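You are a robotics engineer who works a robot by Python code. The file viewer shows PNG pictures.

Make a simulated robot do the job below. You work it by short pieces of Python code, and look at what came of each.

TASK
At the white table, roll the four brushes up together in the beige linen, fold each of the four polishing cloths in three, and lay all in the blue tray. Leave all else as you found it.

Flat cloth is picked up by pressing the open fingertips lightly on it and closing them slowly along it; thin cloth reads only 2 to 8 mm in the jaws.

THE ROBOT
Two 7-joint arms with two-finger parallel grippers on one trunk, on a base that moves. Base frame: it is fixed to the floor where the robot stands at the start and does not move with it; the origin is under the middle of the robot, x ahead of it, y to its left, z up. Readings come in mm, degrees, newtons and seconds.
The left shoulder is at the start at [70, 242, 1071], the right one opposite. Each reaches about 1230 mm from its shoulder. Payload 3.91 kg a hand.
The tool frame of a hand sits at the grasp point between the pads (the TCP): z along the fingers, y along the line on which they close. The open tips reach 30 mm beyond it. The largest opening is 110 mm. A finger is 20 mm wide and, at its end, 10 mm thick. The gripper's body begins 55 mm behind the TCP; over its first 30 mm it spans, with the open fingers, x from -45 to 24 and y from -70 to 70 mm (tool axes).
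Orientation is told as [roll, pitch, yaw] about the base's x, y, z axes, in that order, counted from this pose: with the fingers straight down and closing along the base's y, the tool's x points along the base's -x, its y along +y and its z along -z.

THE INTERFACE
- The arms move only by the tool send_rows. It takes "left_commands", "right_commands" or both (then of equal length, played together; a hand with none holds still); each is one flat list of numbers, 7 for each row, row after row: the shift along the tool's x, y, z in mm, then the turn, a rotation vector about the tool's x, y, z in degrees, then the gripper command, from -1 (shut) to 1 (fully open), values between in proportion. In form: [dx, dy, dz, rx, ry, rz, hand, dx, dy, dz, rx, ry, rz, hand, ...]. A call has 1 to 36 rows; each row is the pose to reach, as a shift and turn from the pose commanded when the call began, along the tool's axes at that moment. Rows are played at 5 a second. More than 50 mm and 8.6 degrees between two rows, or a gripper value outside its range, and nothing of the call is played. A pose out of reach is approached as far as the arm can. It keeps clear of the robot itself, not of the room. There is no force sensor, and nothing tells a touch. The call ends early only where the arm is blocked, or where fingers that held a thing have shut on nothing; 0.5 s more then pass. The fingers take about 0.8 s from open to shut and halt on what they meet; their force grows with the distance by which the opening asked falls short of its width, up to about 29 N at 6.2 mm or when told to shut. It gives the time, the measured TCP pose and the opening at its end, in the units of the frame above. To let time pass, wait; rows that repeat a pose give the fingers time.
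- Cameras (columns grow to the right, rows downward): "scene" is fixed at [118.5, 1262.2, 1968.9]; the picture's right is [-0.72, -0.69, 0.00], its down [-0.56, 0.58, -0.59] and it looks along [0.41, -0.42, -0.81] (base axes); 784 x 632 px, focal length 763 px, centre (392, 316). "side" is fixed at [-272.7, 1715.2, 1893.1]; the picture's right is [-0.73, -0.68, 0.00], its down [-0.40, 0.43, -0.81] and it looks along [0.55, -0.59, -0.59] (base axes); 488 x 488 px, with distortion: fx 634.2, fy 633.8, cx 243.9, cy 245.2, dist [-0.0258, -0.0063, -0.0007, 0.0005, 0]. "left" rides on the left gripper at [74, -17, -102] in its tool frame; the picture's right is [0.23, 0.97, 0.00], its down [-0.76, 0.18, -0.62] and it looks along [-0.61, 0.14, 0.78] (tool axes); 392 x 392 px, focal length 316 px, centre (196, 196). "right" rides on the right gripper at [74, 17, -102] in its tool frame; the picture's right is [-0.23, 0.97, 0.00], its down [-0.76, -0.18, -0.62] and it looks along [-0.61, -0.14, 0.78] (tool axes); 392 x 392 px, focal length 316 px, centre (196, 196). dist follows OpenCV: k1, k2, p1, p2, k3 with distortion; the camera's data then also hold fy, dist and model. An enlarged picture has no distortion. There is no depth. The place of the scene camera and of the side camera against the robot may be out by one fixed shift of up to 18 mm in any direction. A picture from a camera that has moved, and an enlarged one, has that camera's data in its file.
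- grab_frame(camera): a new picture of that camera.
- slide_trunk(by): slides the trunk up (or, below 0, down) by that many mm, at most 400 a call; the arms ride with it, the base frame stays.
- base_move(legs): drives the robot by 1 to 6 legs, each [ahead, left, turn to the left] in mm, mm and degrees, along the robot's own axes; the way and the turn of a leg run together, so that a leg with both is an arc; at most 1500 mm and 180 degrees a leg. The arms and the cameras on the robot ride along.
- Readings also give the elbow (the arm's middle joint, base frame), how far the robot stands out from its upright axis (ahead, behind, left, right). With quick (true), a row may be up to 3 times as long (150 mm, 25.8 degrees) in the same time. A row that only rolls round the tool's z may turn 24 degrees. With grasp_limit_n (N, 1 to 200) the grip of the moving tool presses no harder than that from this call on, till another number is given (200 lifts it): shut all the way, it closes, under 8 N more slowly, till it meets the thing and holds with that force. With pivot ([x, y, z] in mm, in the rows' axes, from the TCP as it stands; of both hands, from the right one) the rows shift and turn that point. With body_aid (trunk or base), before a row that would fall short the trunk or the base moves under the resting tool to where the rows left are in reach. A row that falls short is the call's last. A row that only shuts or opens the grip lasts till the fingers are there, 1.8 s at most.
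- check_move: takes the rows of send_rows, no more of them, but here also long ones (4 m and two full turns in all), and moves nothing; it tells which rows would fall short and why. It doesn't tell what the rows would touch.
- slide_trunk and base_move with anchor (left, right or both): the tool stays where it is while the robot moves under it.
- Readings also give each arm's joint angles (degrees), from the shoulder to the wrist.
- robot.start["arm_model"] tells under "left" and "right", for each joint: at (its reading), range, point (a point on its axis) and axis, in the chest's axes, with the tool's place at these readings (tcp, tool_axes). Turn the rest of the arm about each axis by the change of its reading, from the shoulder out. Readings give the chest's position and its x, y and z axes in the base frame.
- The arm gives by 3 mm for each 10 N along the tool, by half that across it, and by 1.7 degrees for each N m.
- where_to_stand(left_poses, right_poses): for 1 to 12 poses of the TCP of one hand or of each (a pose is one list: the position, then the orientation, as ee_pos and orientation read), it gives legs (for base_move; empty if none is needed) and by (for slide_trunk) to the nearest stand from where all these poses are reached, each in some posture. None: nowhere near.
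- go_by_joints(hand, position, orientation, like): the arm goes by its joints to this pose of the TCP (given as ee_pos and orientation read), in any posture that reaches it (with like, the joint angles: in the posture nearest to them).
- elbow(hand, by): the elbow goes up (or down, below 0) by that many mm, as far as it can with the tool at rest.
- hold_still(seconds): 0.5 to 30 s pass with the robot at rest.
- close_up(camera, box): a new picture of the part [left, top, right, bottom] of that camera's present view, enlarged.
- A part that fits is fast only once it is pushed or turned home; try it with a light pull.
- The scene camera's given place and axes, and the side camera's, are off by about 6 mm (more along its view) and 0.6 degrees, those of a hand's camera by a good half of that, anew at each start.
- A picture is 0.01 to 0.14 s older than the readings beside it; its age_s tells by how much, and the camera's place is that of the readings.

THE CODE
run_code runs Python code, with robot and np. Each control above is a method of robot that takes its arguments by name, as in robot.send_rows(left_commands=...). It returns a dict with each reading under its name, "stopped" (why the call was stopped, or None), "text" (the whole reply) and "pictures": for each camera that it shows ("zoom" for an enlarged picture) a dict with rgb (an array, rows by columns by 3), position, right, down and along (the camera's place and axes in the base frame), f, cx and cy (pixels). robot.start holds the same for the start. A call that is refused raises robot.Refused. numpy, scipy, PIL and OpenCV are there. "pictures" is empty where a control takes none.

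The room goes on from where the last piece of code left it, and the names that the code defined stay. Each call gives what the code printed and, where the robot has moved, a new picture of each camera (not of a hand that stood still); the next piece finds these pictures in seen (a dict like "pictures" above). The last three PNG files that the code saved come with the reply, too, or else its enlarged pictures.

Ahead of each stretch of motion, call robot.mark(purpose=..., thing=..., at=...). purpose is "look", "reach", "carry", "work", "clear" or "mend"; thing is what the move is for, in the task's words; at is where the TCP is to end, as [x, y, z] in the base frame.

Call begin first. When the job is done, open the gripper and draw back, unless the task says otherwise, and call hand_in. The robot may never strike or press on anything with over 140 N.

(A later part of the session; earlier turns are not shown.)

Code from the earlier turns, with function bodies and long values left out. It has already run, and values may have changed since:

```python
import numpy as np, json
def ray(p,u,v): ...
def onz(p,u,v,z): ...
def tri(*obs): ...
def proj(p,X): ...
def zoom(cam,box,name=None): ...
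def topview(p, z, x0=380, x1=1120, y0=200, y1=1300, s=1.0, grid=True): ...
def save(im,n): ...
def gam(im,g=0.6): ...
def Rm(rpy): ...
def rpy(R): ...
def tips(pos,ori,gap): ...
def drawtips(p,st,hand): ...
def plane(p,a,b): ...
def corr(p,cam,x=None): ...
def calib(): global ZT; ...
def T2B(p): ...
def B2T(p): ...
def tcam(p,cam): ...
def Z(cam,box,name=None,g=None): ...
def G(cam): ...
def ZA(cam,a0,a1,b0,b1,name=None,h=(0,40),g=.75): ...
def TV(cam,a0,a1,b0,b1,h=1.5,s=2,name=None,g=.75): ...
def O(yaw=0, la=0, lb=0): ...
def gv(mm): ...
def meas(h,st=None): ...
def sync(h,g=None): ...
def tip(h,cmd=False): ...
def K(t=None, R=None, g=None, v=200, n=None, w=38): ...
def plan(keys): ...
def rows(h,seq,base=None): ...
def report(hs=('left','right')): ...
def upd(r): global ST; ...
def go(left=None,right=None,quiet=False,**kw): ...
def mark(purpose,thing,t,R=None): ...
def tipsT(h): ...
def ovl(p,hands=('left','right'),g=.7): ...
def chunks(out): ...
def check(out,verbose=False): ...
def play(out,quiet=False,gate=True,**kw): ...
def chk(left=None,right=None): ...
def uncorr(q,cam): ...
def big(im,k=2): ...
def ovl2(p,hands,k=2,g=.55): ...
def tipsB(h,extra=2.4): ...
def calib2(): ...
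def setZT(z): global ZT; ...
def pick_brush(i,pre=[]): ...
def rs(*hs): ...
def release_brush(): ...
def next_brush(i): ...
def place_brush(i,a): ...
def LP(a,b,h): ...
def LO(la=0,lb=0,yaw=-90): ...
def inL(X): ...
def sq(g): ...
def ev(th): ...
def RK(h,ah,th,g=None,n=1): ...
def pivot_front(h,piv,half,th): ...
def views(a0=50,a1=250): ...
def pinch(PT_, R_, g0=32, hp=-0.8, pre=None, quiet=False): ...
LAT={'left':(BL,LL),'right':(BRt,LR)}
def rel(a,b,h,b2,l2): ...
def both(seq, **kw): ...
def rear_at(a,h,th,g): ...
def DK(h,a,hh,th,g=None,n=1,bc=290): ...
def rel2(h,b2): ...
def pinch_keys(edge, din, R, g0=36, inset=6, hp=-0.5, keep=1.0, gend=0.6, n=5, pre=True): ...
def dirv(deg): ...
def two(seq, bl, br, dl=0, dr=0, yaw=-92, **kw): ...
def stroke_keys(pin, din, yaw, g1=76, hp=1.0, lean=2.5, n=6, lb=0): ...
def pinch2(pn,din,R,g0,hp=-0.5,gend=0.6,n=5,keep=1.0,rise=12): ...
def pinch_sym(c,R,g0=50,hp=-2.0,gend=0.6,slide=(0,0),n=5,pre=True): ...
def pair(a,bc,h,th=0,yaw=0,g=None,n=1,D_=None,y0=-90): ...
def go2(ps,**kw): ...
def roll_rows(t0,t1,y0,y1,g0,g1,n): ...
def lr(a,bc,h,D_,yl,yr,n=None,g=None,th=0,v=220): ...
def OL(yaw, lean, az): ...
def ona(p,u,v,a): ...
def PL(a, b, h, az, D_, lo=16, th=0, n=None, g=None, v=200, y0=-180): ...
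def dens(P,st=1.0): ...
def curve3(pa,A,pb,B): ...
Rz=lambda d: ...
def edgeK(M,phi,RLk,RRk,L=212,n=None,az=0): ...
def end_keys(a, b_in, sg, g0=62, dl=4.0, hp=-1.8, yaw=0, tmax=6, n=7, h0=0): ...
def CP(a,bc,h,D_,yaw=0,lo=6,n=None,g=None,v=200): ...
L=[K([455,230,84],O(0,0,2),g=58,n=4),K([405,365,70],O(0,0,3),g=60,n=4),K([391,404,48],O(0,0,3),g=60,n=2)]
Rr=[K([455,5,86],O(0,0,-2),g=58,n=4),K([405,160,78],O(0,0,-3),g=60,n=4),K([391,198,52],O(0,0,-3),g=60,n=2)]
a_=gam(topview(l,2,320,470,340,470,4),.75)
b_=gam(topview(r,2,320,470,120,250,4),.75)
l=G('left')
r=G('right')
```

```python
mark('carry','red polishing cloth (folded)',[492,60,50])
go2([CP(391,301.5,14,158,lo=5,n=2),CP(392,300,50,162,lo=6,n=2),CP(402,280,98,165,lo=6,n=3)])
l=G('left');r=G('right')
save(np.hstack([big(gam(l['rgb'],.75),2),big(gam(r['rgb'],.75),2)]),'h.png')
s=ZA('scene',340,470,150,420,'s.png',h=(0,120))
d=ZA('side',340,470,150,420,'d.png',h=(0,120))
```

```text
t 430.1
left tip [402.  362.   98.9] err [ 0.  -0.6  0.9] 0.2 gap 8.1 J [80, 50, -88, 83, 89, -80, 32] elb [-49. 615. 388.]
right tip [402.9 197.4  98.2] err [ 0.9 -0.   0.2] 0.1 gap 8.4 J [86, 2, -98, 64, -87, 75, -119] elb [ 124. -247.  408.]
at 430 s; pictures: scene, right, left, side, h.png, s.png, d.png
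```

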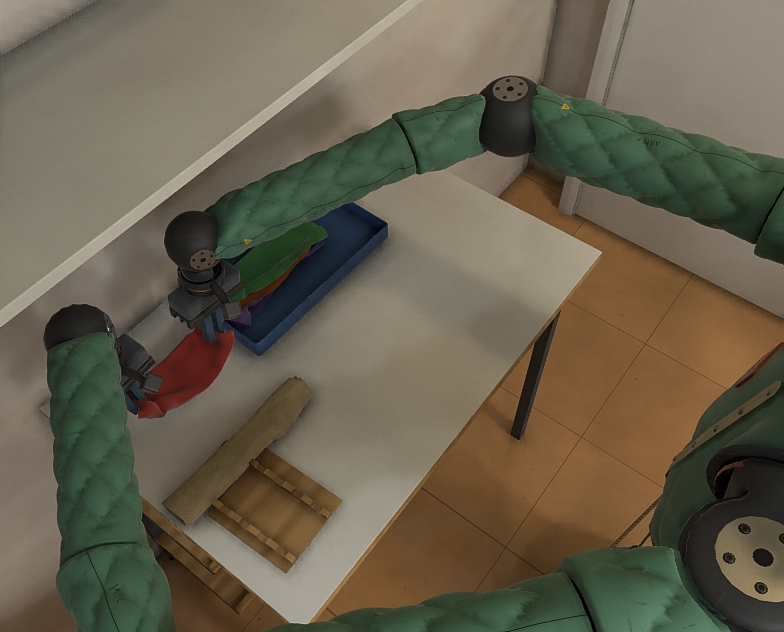

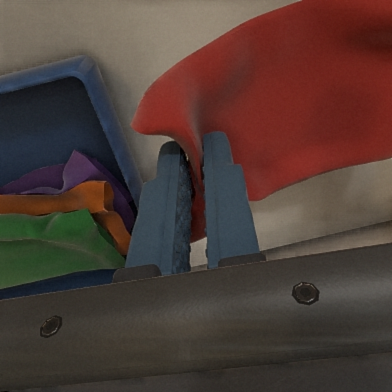

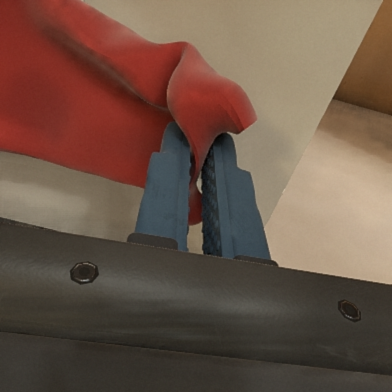

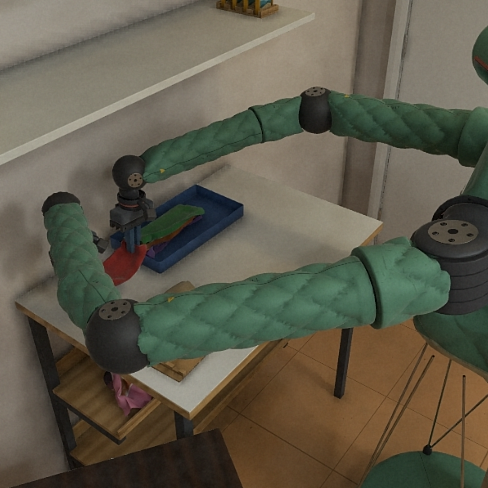

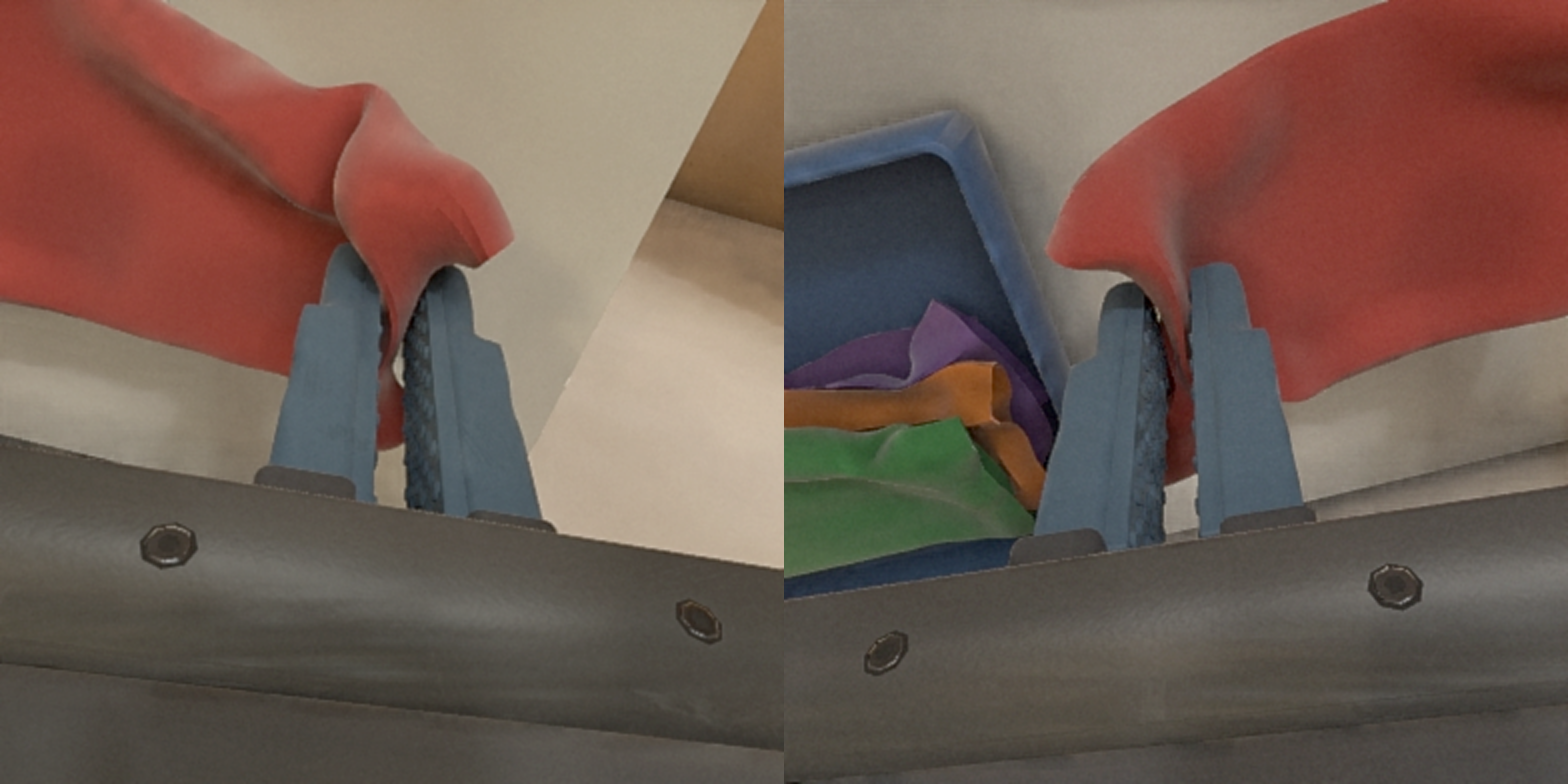

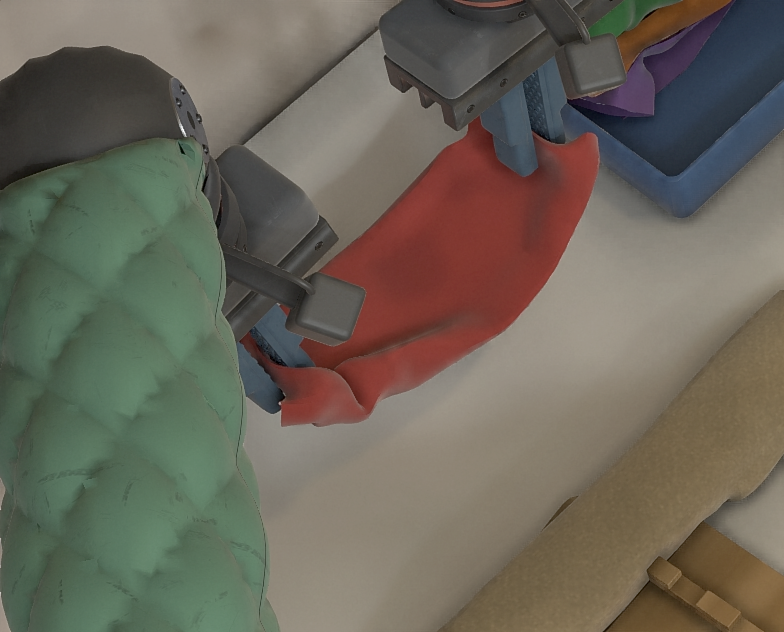

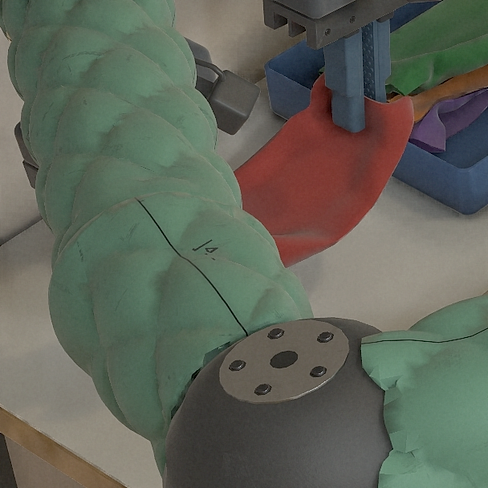

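```python
near_s=[(370,414),(385,398),(425,383),(465,357),(505,332),(540,285),(570,235),(592,185)]
Lnear=[(365/2,84/2),(310/2,88/2),(260/2,60/2),(200/2,25/2),(155/2,2/2)]
Rnear=[((1100-784)/2,157/2),((1180-784)/2,105/2),((1290-784)/2,38/2),((1385-784)/2,2/2)]
print(curve3(l,Lnear,s,near_s));print(curve3(r,Rnear,s,near_s))
far_s=[(322,270),(360,235),(410,187),(440,152)]
Lfar=[(0,150),(50,161),(100,178),(140,187)]
Rfar=[(392,160),(350,168),(290,185),(262,199)]
print(curve3(l,Lfar,s,far_s));print(curve3(r,Rfar,s,far_s))
for u,v in Lfar: print('L',ona(l,u,v,445))
for u,v in Rfar: print('R',ona(r,u,v,445))
s2=ZA('scene',420,560,-180,140,'s.png',h=(0,60))
d2=ZA('side',420,560,-180,140,'d.png',h=(0,60))
TV('scene',380,580,-230,150,h=30,s=3,name='tv.png')
```

```text
[[array([363., 346.,  86.])], [array([369., 333.,  77.])], [array([368., 319.,  67.])], [array([365., 303.,  64.])], [array([363., 292.,  63.])]]
[[array([364., 192.,  97.])], [array([358., 209.,  95.])], [array([353., 234.,  86.])], [array([354., 258.,  74.])]]
[[array([443., 258.,  86.])], [array([443., 285.,  84.])], [array([442., 310.,  87.])], [array([322., 355., 252.])]]
[[array([436., 298.,  94.])], [array([444., 282.,  82.])], [array([444., 246.,  84.])], [array([440., 226.,  96.])]]
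L [445. 256.  83.]
L [445. 284.  81.]
L [445. 314.  85.]
L [445. 337.  85.]
R [445. 305.  83.]
R [445. 282.  81.]
R [445. 246.  83.]
R [445. 227.  90.]
at 430 s; pictures: s.png, d.png, tv.png
```

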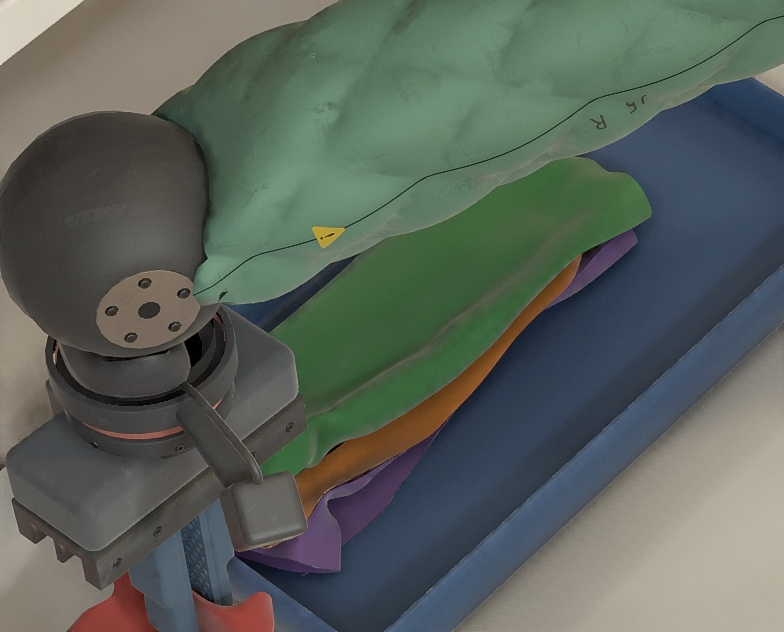

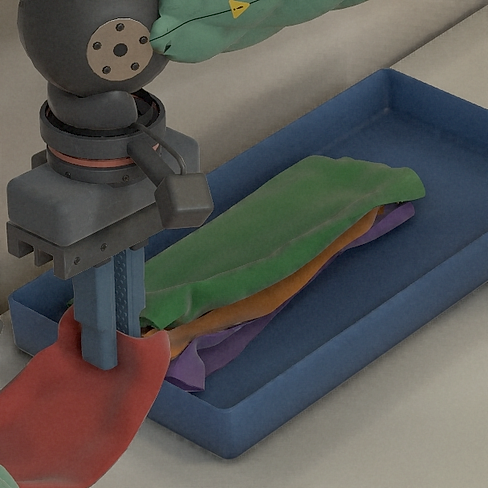

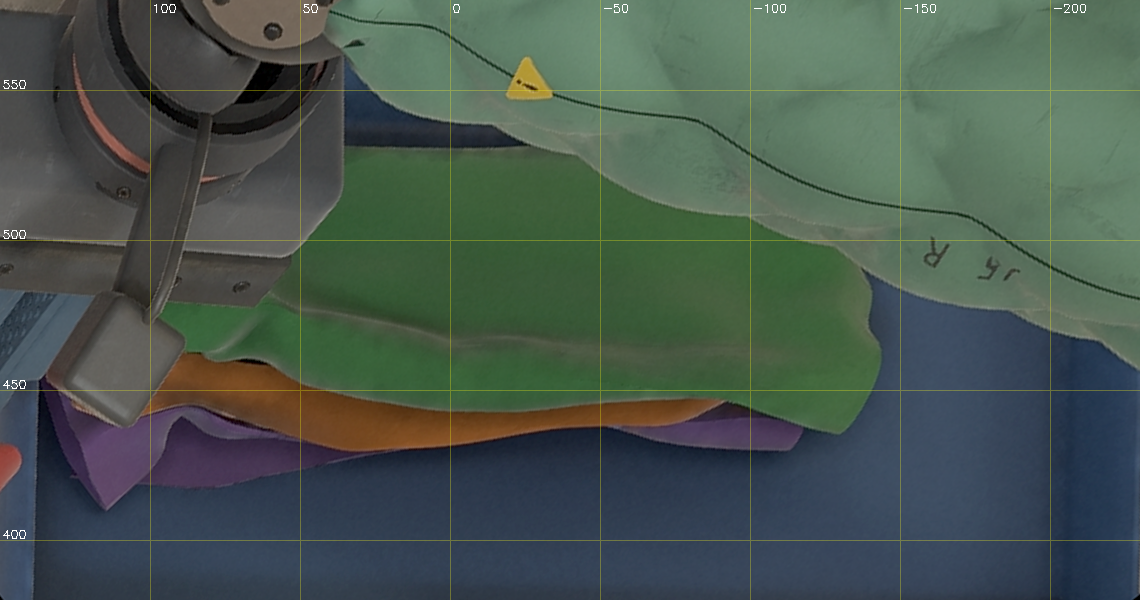

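```python
print(tri((s2,650,214),(d2,424,196)), tri((s2,340,571),(d2,203,390)))
gn_s=[(310,468),(345,442),(400,415),(450,375),(500,330),(545,285),(585,250),(620,232)]
gn_d=[(160,329),(190,322),(215,308),(250,296),(290,275),(330,247),(375,208),(400,202),(424,196)]
print(curve3(s2,gn_s,d2,gn_d))
gf_s=[(275,325),(310,298),(350,262)]
gf_d=[(145,262),(180,240),(220,215),(260,187),(300,162),(315,156)]
print(curve3(s2,gf_s,d2,gf_d))
rid_s=[(320,418),(380,385),(450,335),(520,280)]
rid_d=[(150,292),(190,283),(240,265),(290,238),(340,207),(375,187)]
print(curve3(s2,rid_s,d2,rid_d))
```

```text
(array([ 445.7, -140. ,   15.6]), [0.2, 0.2]) (array([424.4, 104.8,   6.5]), [0.2, 0.2])
[[array([462.,  80.,  28.])], [array([463.,  58.,  24.])], [array([452.,  31.,  25.])], [array([454.,  -4.,  19.])], [array([454., -39.,  18.])], [array([452., -70.,  22.])], [array([447., -94.,  30.])], [array([ 445., -117.,   23.])]]
[[array([542.,  23.,  17.])], [array([538.,   3.,  20.])], [array([540., -27.,  18.])]]
[[array([460.,  69.,  55.])], [array([454.,  37.,  52.])], [array([449.,  -4.,  51.])], [array([444., -47.,  54.])]]
at 430 s; pictures: none, as the robot has not moved
```

```python
go2([CP(450,165,106,168,lo=5,n=3),CP(488,55,104,170,yaw=-0.5,lo=4,n=3),CP(495,2,88,171,yaw=-1,lo=4,n=2),CP(495,-8,68,171,yaw=-1,lo=3,n=2),CP(495,-8,57,171,yaw=-1,lo=3,n=1)])
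l=G('left');r=G('right')
save(np.hstack([big(gam(l['rgb'],.75),2),big(gam(r['rgb'],.75),2)]),'h.png')
s=ZA('scene',420,560,-150,140,'s.png',h=(0,60))
d=ZA('side',420,560,-150,140,'d.png',h=(0,60))
```

```text
t 433.4
left tip [496.9  78.1  56.3] err [ 0.5  0.5 -0.7] 0.2 gap 8.1 J [80, 22, -90, 63, 86, -80, 41] elb [ 90. 391. 360.]
right tip [493.7 -93.4  57.3] err [0.3 0.1 0.3] 0.3 gap 8.4 J [85, 20, -100, 64, -87, 75, -136] elb [ 101. -415.  396.]
at 433 s; pictures: scene, right, left, side, h.png, s.png, d.png
```

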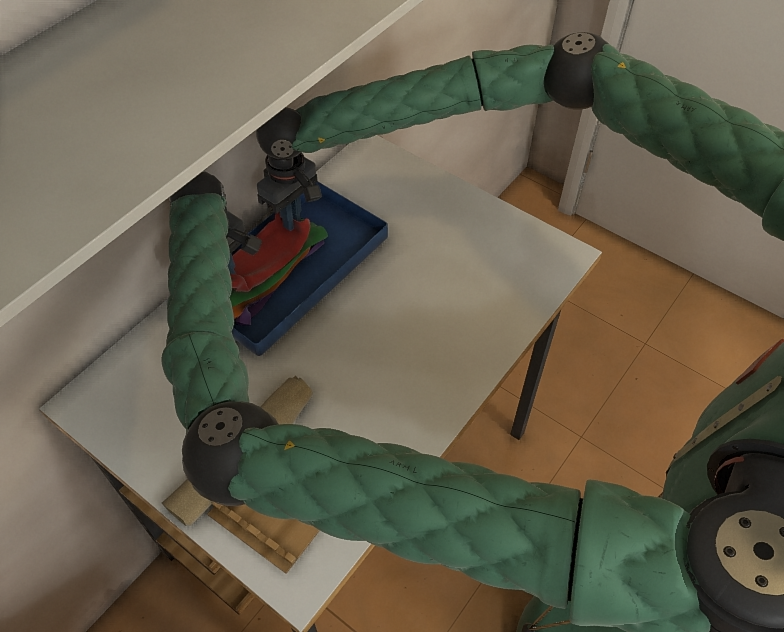

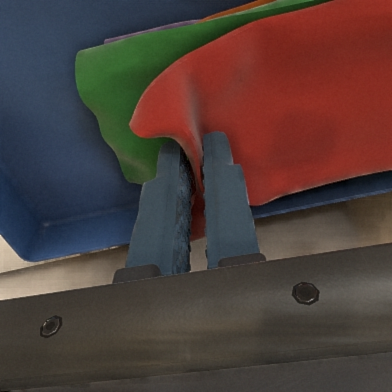

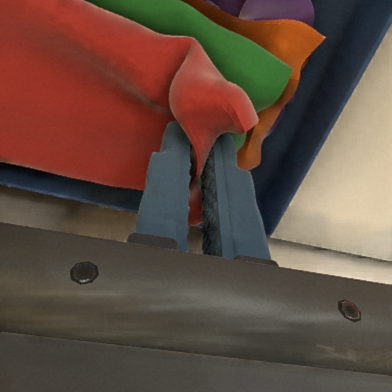

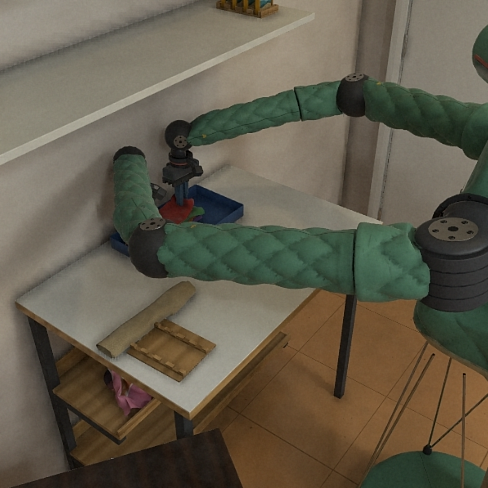

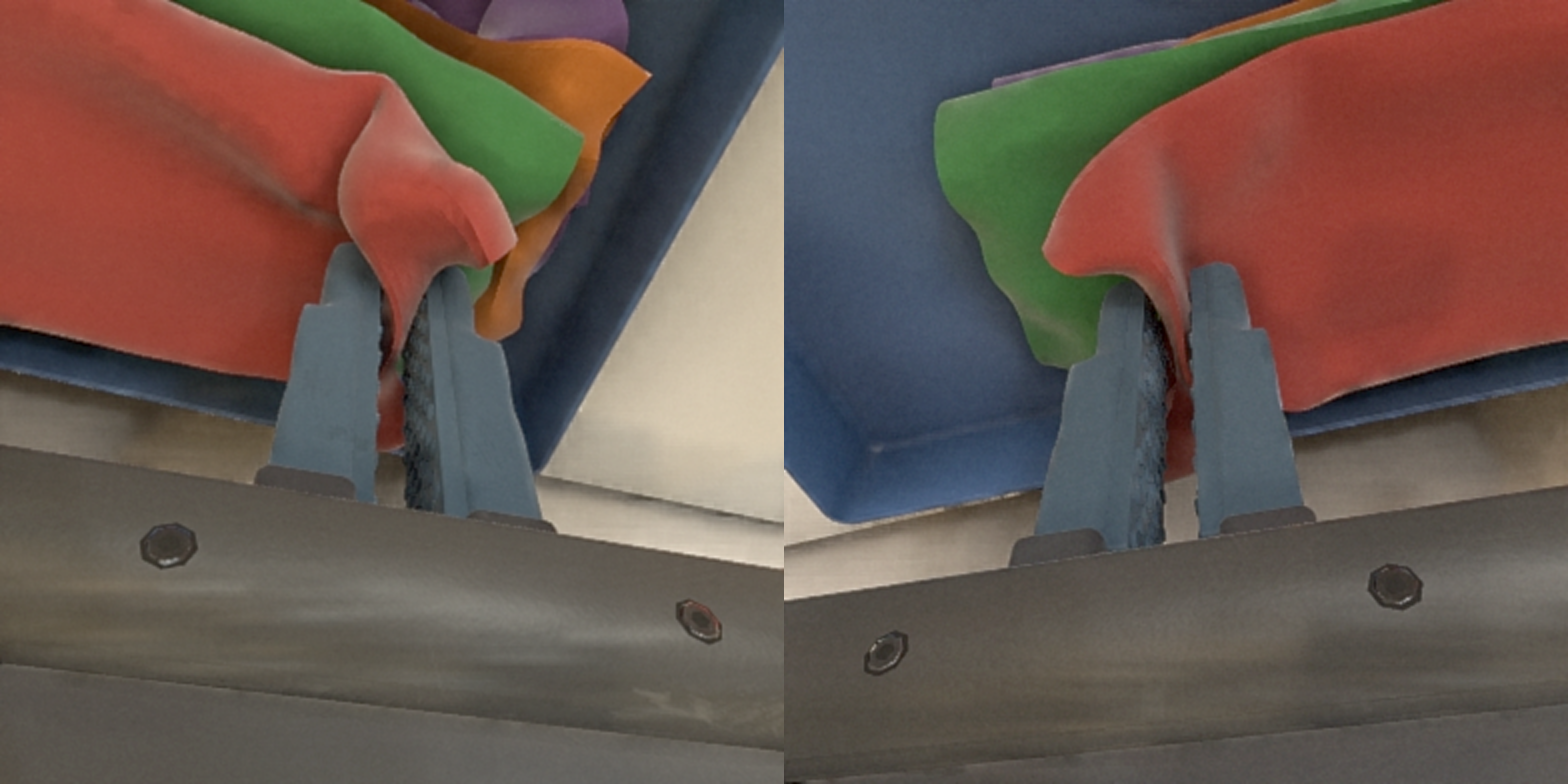

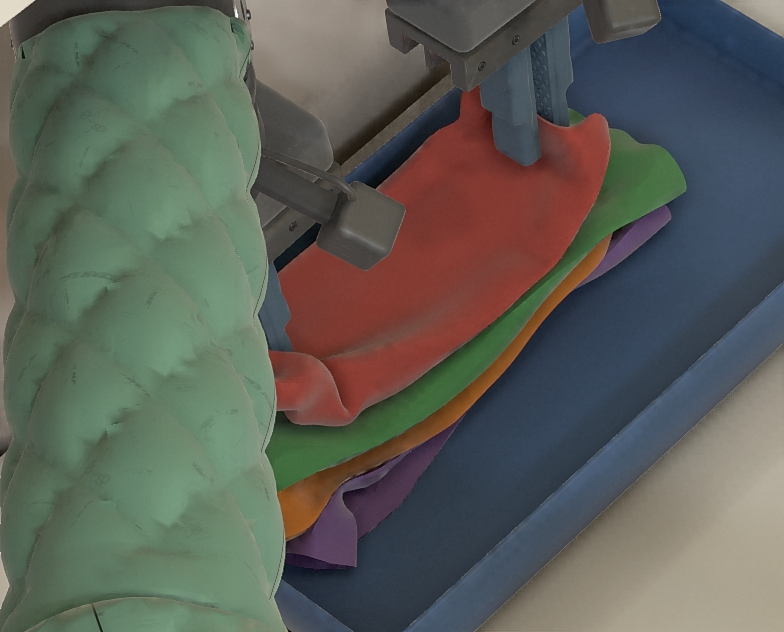

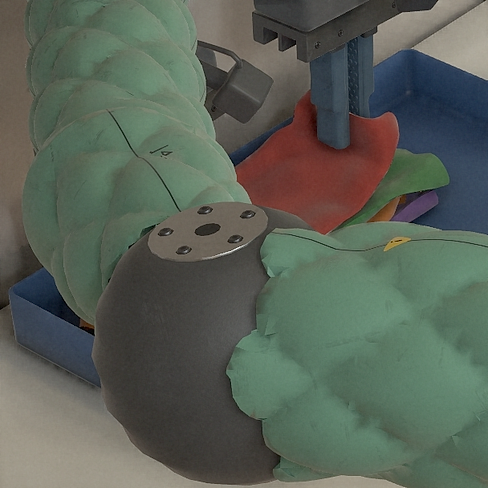

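```python
mark('carry','red polishing cloth (folded)',[493,-110,54])
RL=Rz(-1)@O(0,0,2);RR=Rz(-1)@O(0,0,-2)
L=[K([496.5,80,58],RL,g=20,n=1),K([496.5,89,60],RL,g=42,n=1),K([496.5,96,64],RL,g=56,n=1),K([496,97,70],RL,n=1),K([494,98,80],RL,n=1),K([490,99,88],RL,n=1)]
Rr=[K(n=3),K([493.3,-98,56],RR,n=1),K([493,-105,55],RR,n=1),K([493,-110,54],RR,n=1)]
go(left=L,right=Rr)
l=G('left');r=G('right')
save(np.hstack([big(gam(l['rgb'],.75),2),big(gam(r['rgb'],.75),2)]),'h.png')
s=ZA('scene',420,560,-180,140,'s.png',h=(0,60))
d=ZA('side',420,560,-180,140,'d.png',h=(0,60))
```

```text
t 435.4
left tip [490.   99.5  88.2] err [0.1 0.5 0.2] 0.2 gap 55.7 J [82, 24, -91, 66, 86, -82, 41] elb [ 86. 412. 380.]
right tip [ 493.2 -109.4   54.3] err [0.2 0.5 0.3] 0.2 gap 8.4 J [85, 21, -100, 64, -88, 75, -136] elb [  99. -424.  396.]
at 435 s; pictures: scene, right, left, side, h.png, s.png, d.png
```

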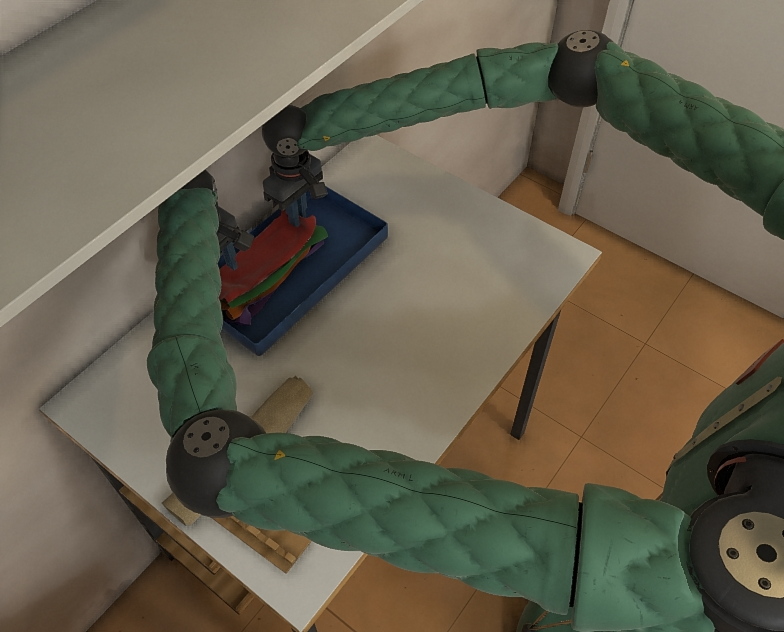

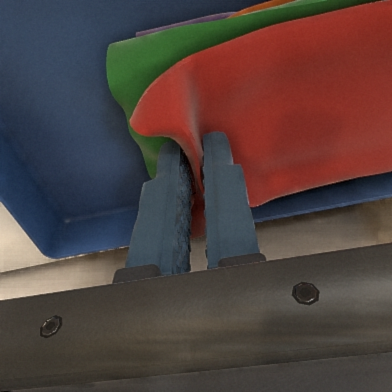

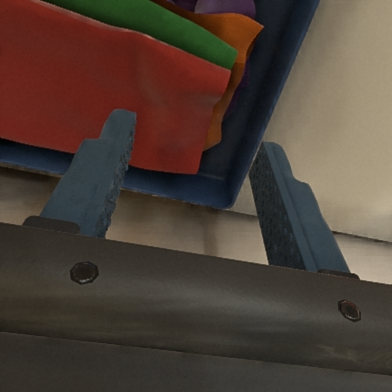

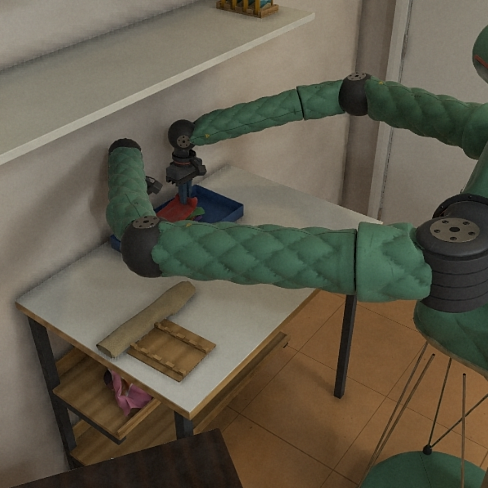

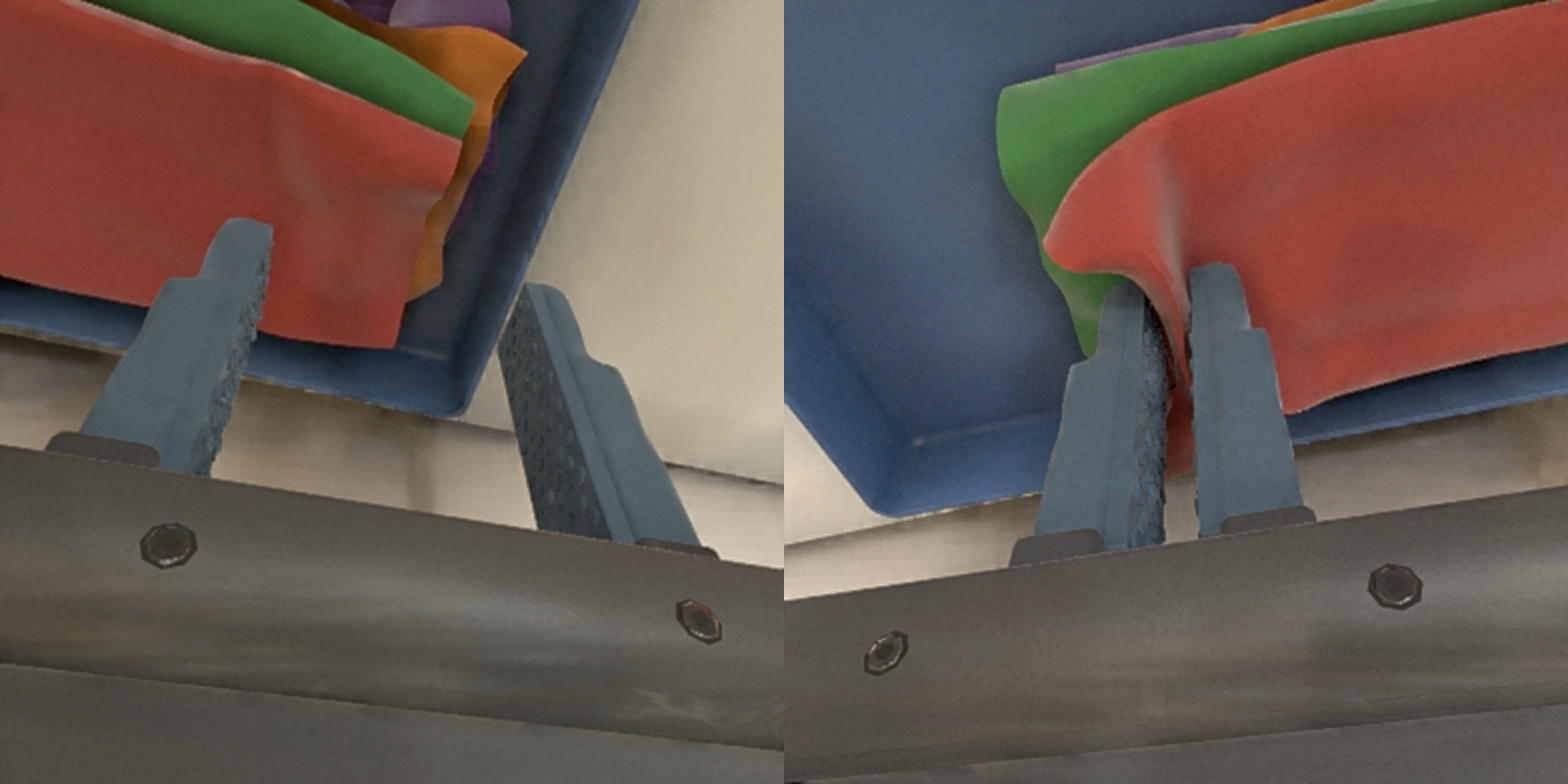

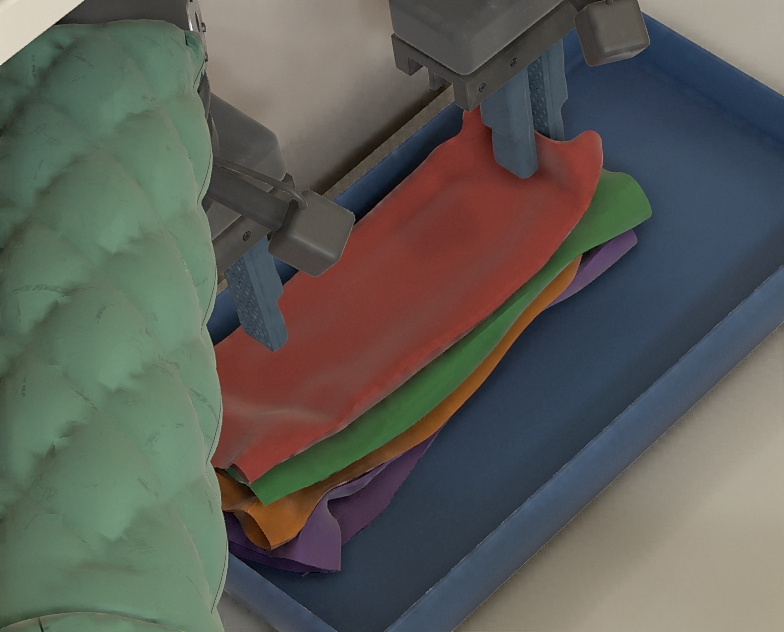

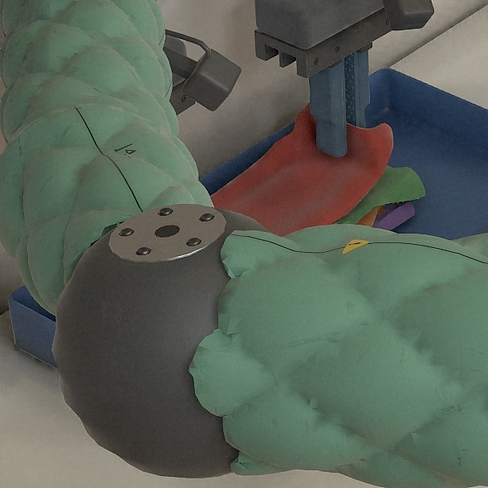

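```python
mark('clear','red polishing cloth (folded)',[488,-131,88])
Rr=[K([493,-113,59],RR,g=22,n=1),K([493,-122,61],RR,g=44,n=1),K([493,-129,65],RR,g=58,n=1),K([491,-131,76],RR,n=1),K([488,-131,88],RR,n=1)]
go(right=Rr)
l=G('left');r=G('right')
save(np.hstack([big(gam(l['rgb'],.75),2),big(gam(r['rgb'],.75),2)]),'h.png')
s=ZA('scene',420,560,-180,140,'s.png',h=(0,60))
d=ZA('side',200,320,120,450,'d.png',h=(0,40))
```

```text
t 436.8
right tip [ 488.  -130.5   88.8] err [0.  0.5 0.8] 0.2 gap 58.0 J [87, 24, -99, 67, -87, 77, -136] elb [  92. -448.  414.]
at 437 s; pictures: scene, right, side, h.png, s.png, d.png
```

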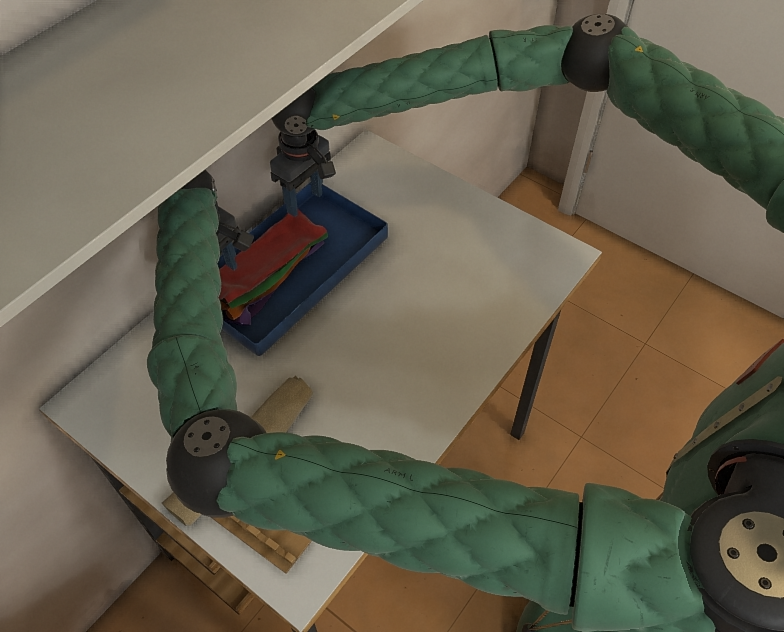

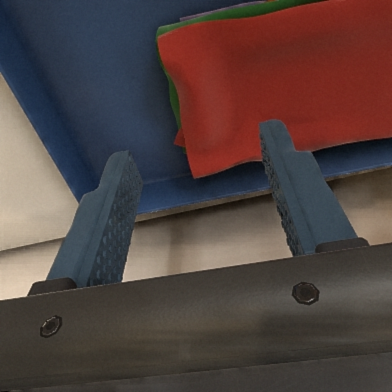

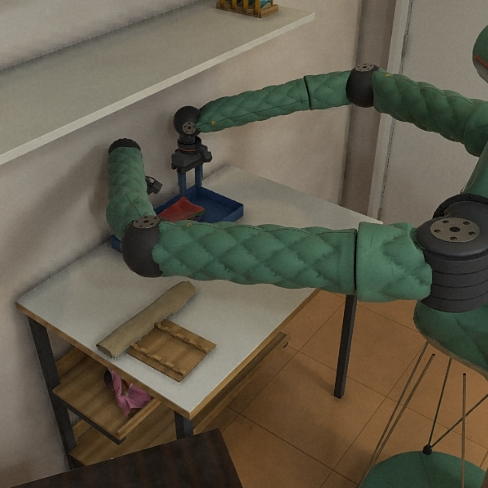

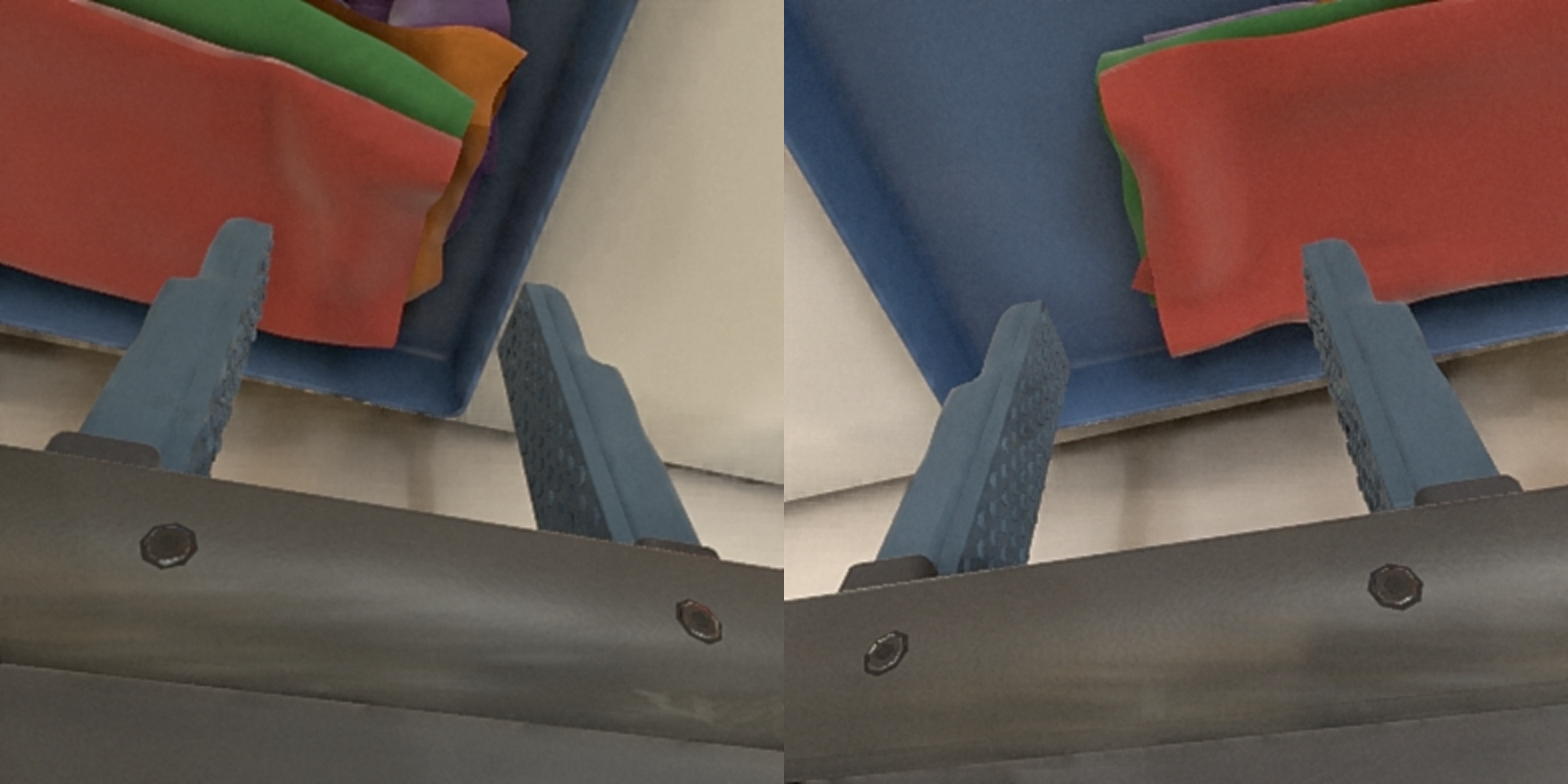

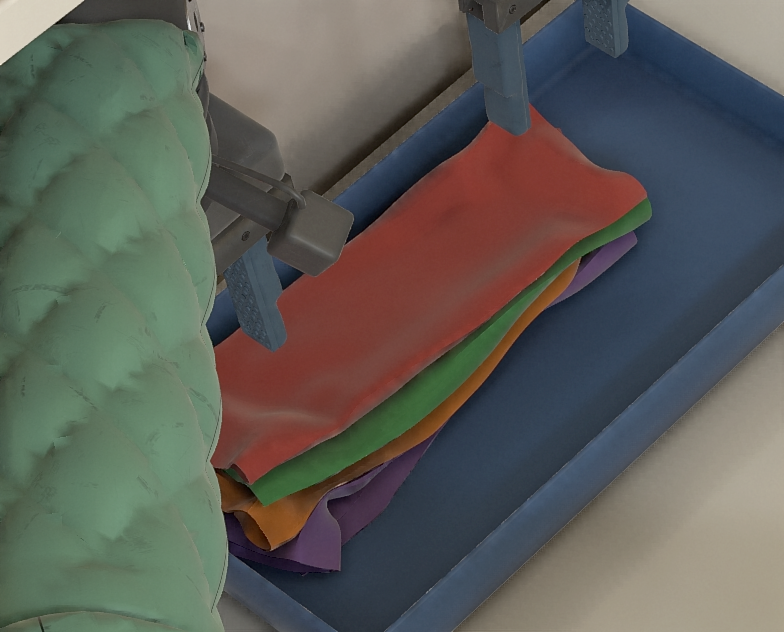

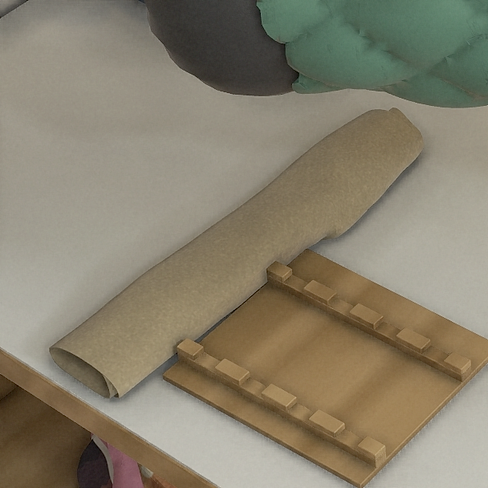

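```python
print(LAT)
L=[K([400,230,95],O(-42,0,4),g=64,n=6),K([290,345,82],O(-84,0,6),g=70,n=6),K([263,363,62],O(-90,0,6),g=70,n=2),K([262,363,48],O(-90,0,6),n=1)]
Rr=[K([410,5,98],O(-42,0,-4),g=64,n=6),K([300,150,85],O(-84,0,-6),g=70,n=6),K([266,226,64],O(-90,0,-6),g=70,n=2),K([262,234,48],O(-90,0,-6),n=1)]
print(chk(left=L,right=Rr))
```

```text
{'left': (117, 6), 'right': (-12, -6)}
15 rows: every row is in reach
True
at 437 s; pictures: scene, side
```

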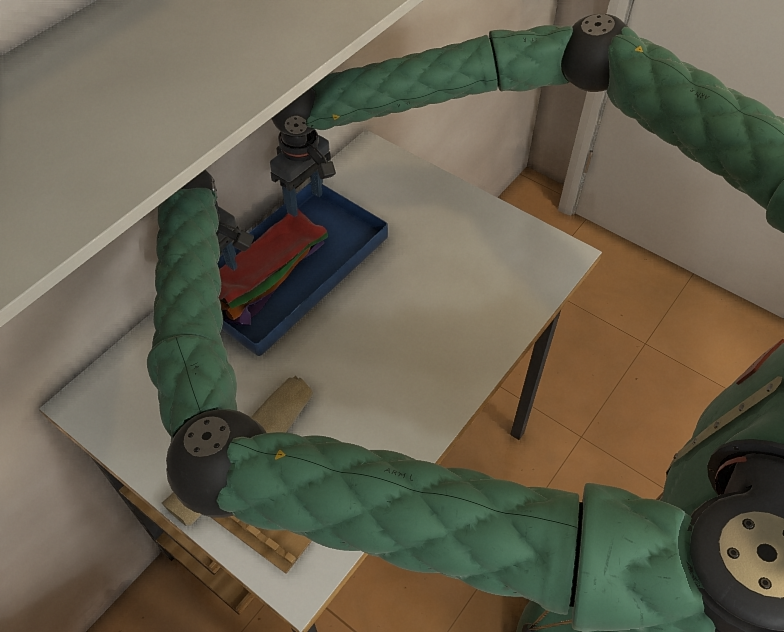

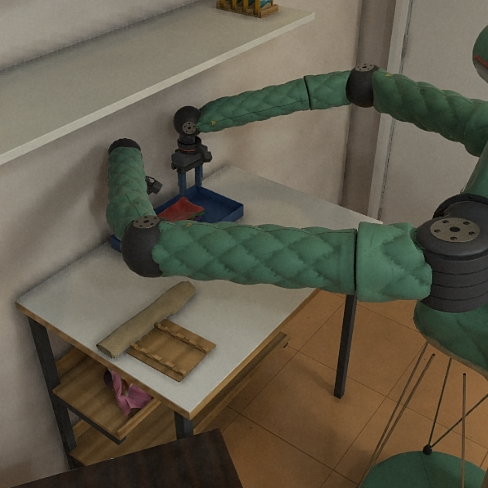

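```python
mark('reach','the linen roll with the four brushes',[262,363,2],O(-90))
go(left=L,right=Rr)
l=G('left');r=G('right')
save(np.hstack([big(gam(l['rgb'],.75),2),big(gam(r['rgb'],.75),2)]),'h.png')
a_=gam(topview(l,8,190,320,290,460,4),.75);b_=gam(topview(r,8,190,320,150,320,4),.75)
save(np.hstack([a_,b_]),'tv.png')
s=ZA('scene',350,570,-230,150,'s.png',h=(0,45))
```

```text
t 440.3
left tip [262.3 364.   48.6] err [0.5 1.  0.6] 0.5 gap 69.7 J [77, 61, -92, 102, 85, -75, -49] elb [-135.  680.  382.]
right tip [261.9 234.5  48.5] err [-0.   0.6  0.6] 0.4 gap 68.3 J [85, 4, -103, 82, -92, 71, -11] elb [ 123. -262.  394.]
at 440 s; pictures: scene, right, left, side, h.png, tv.png, s.png
```

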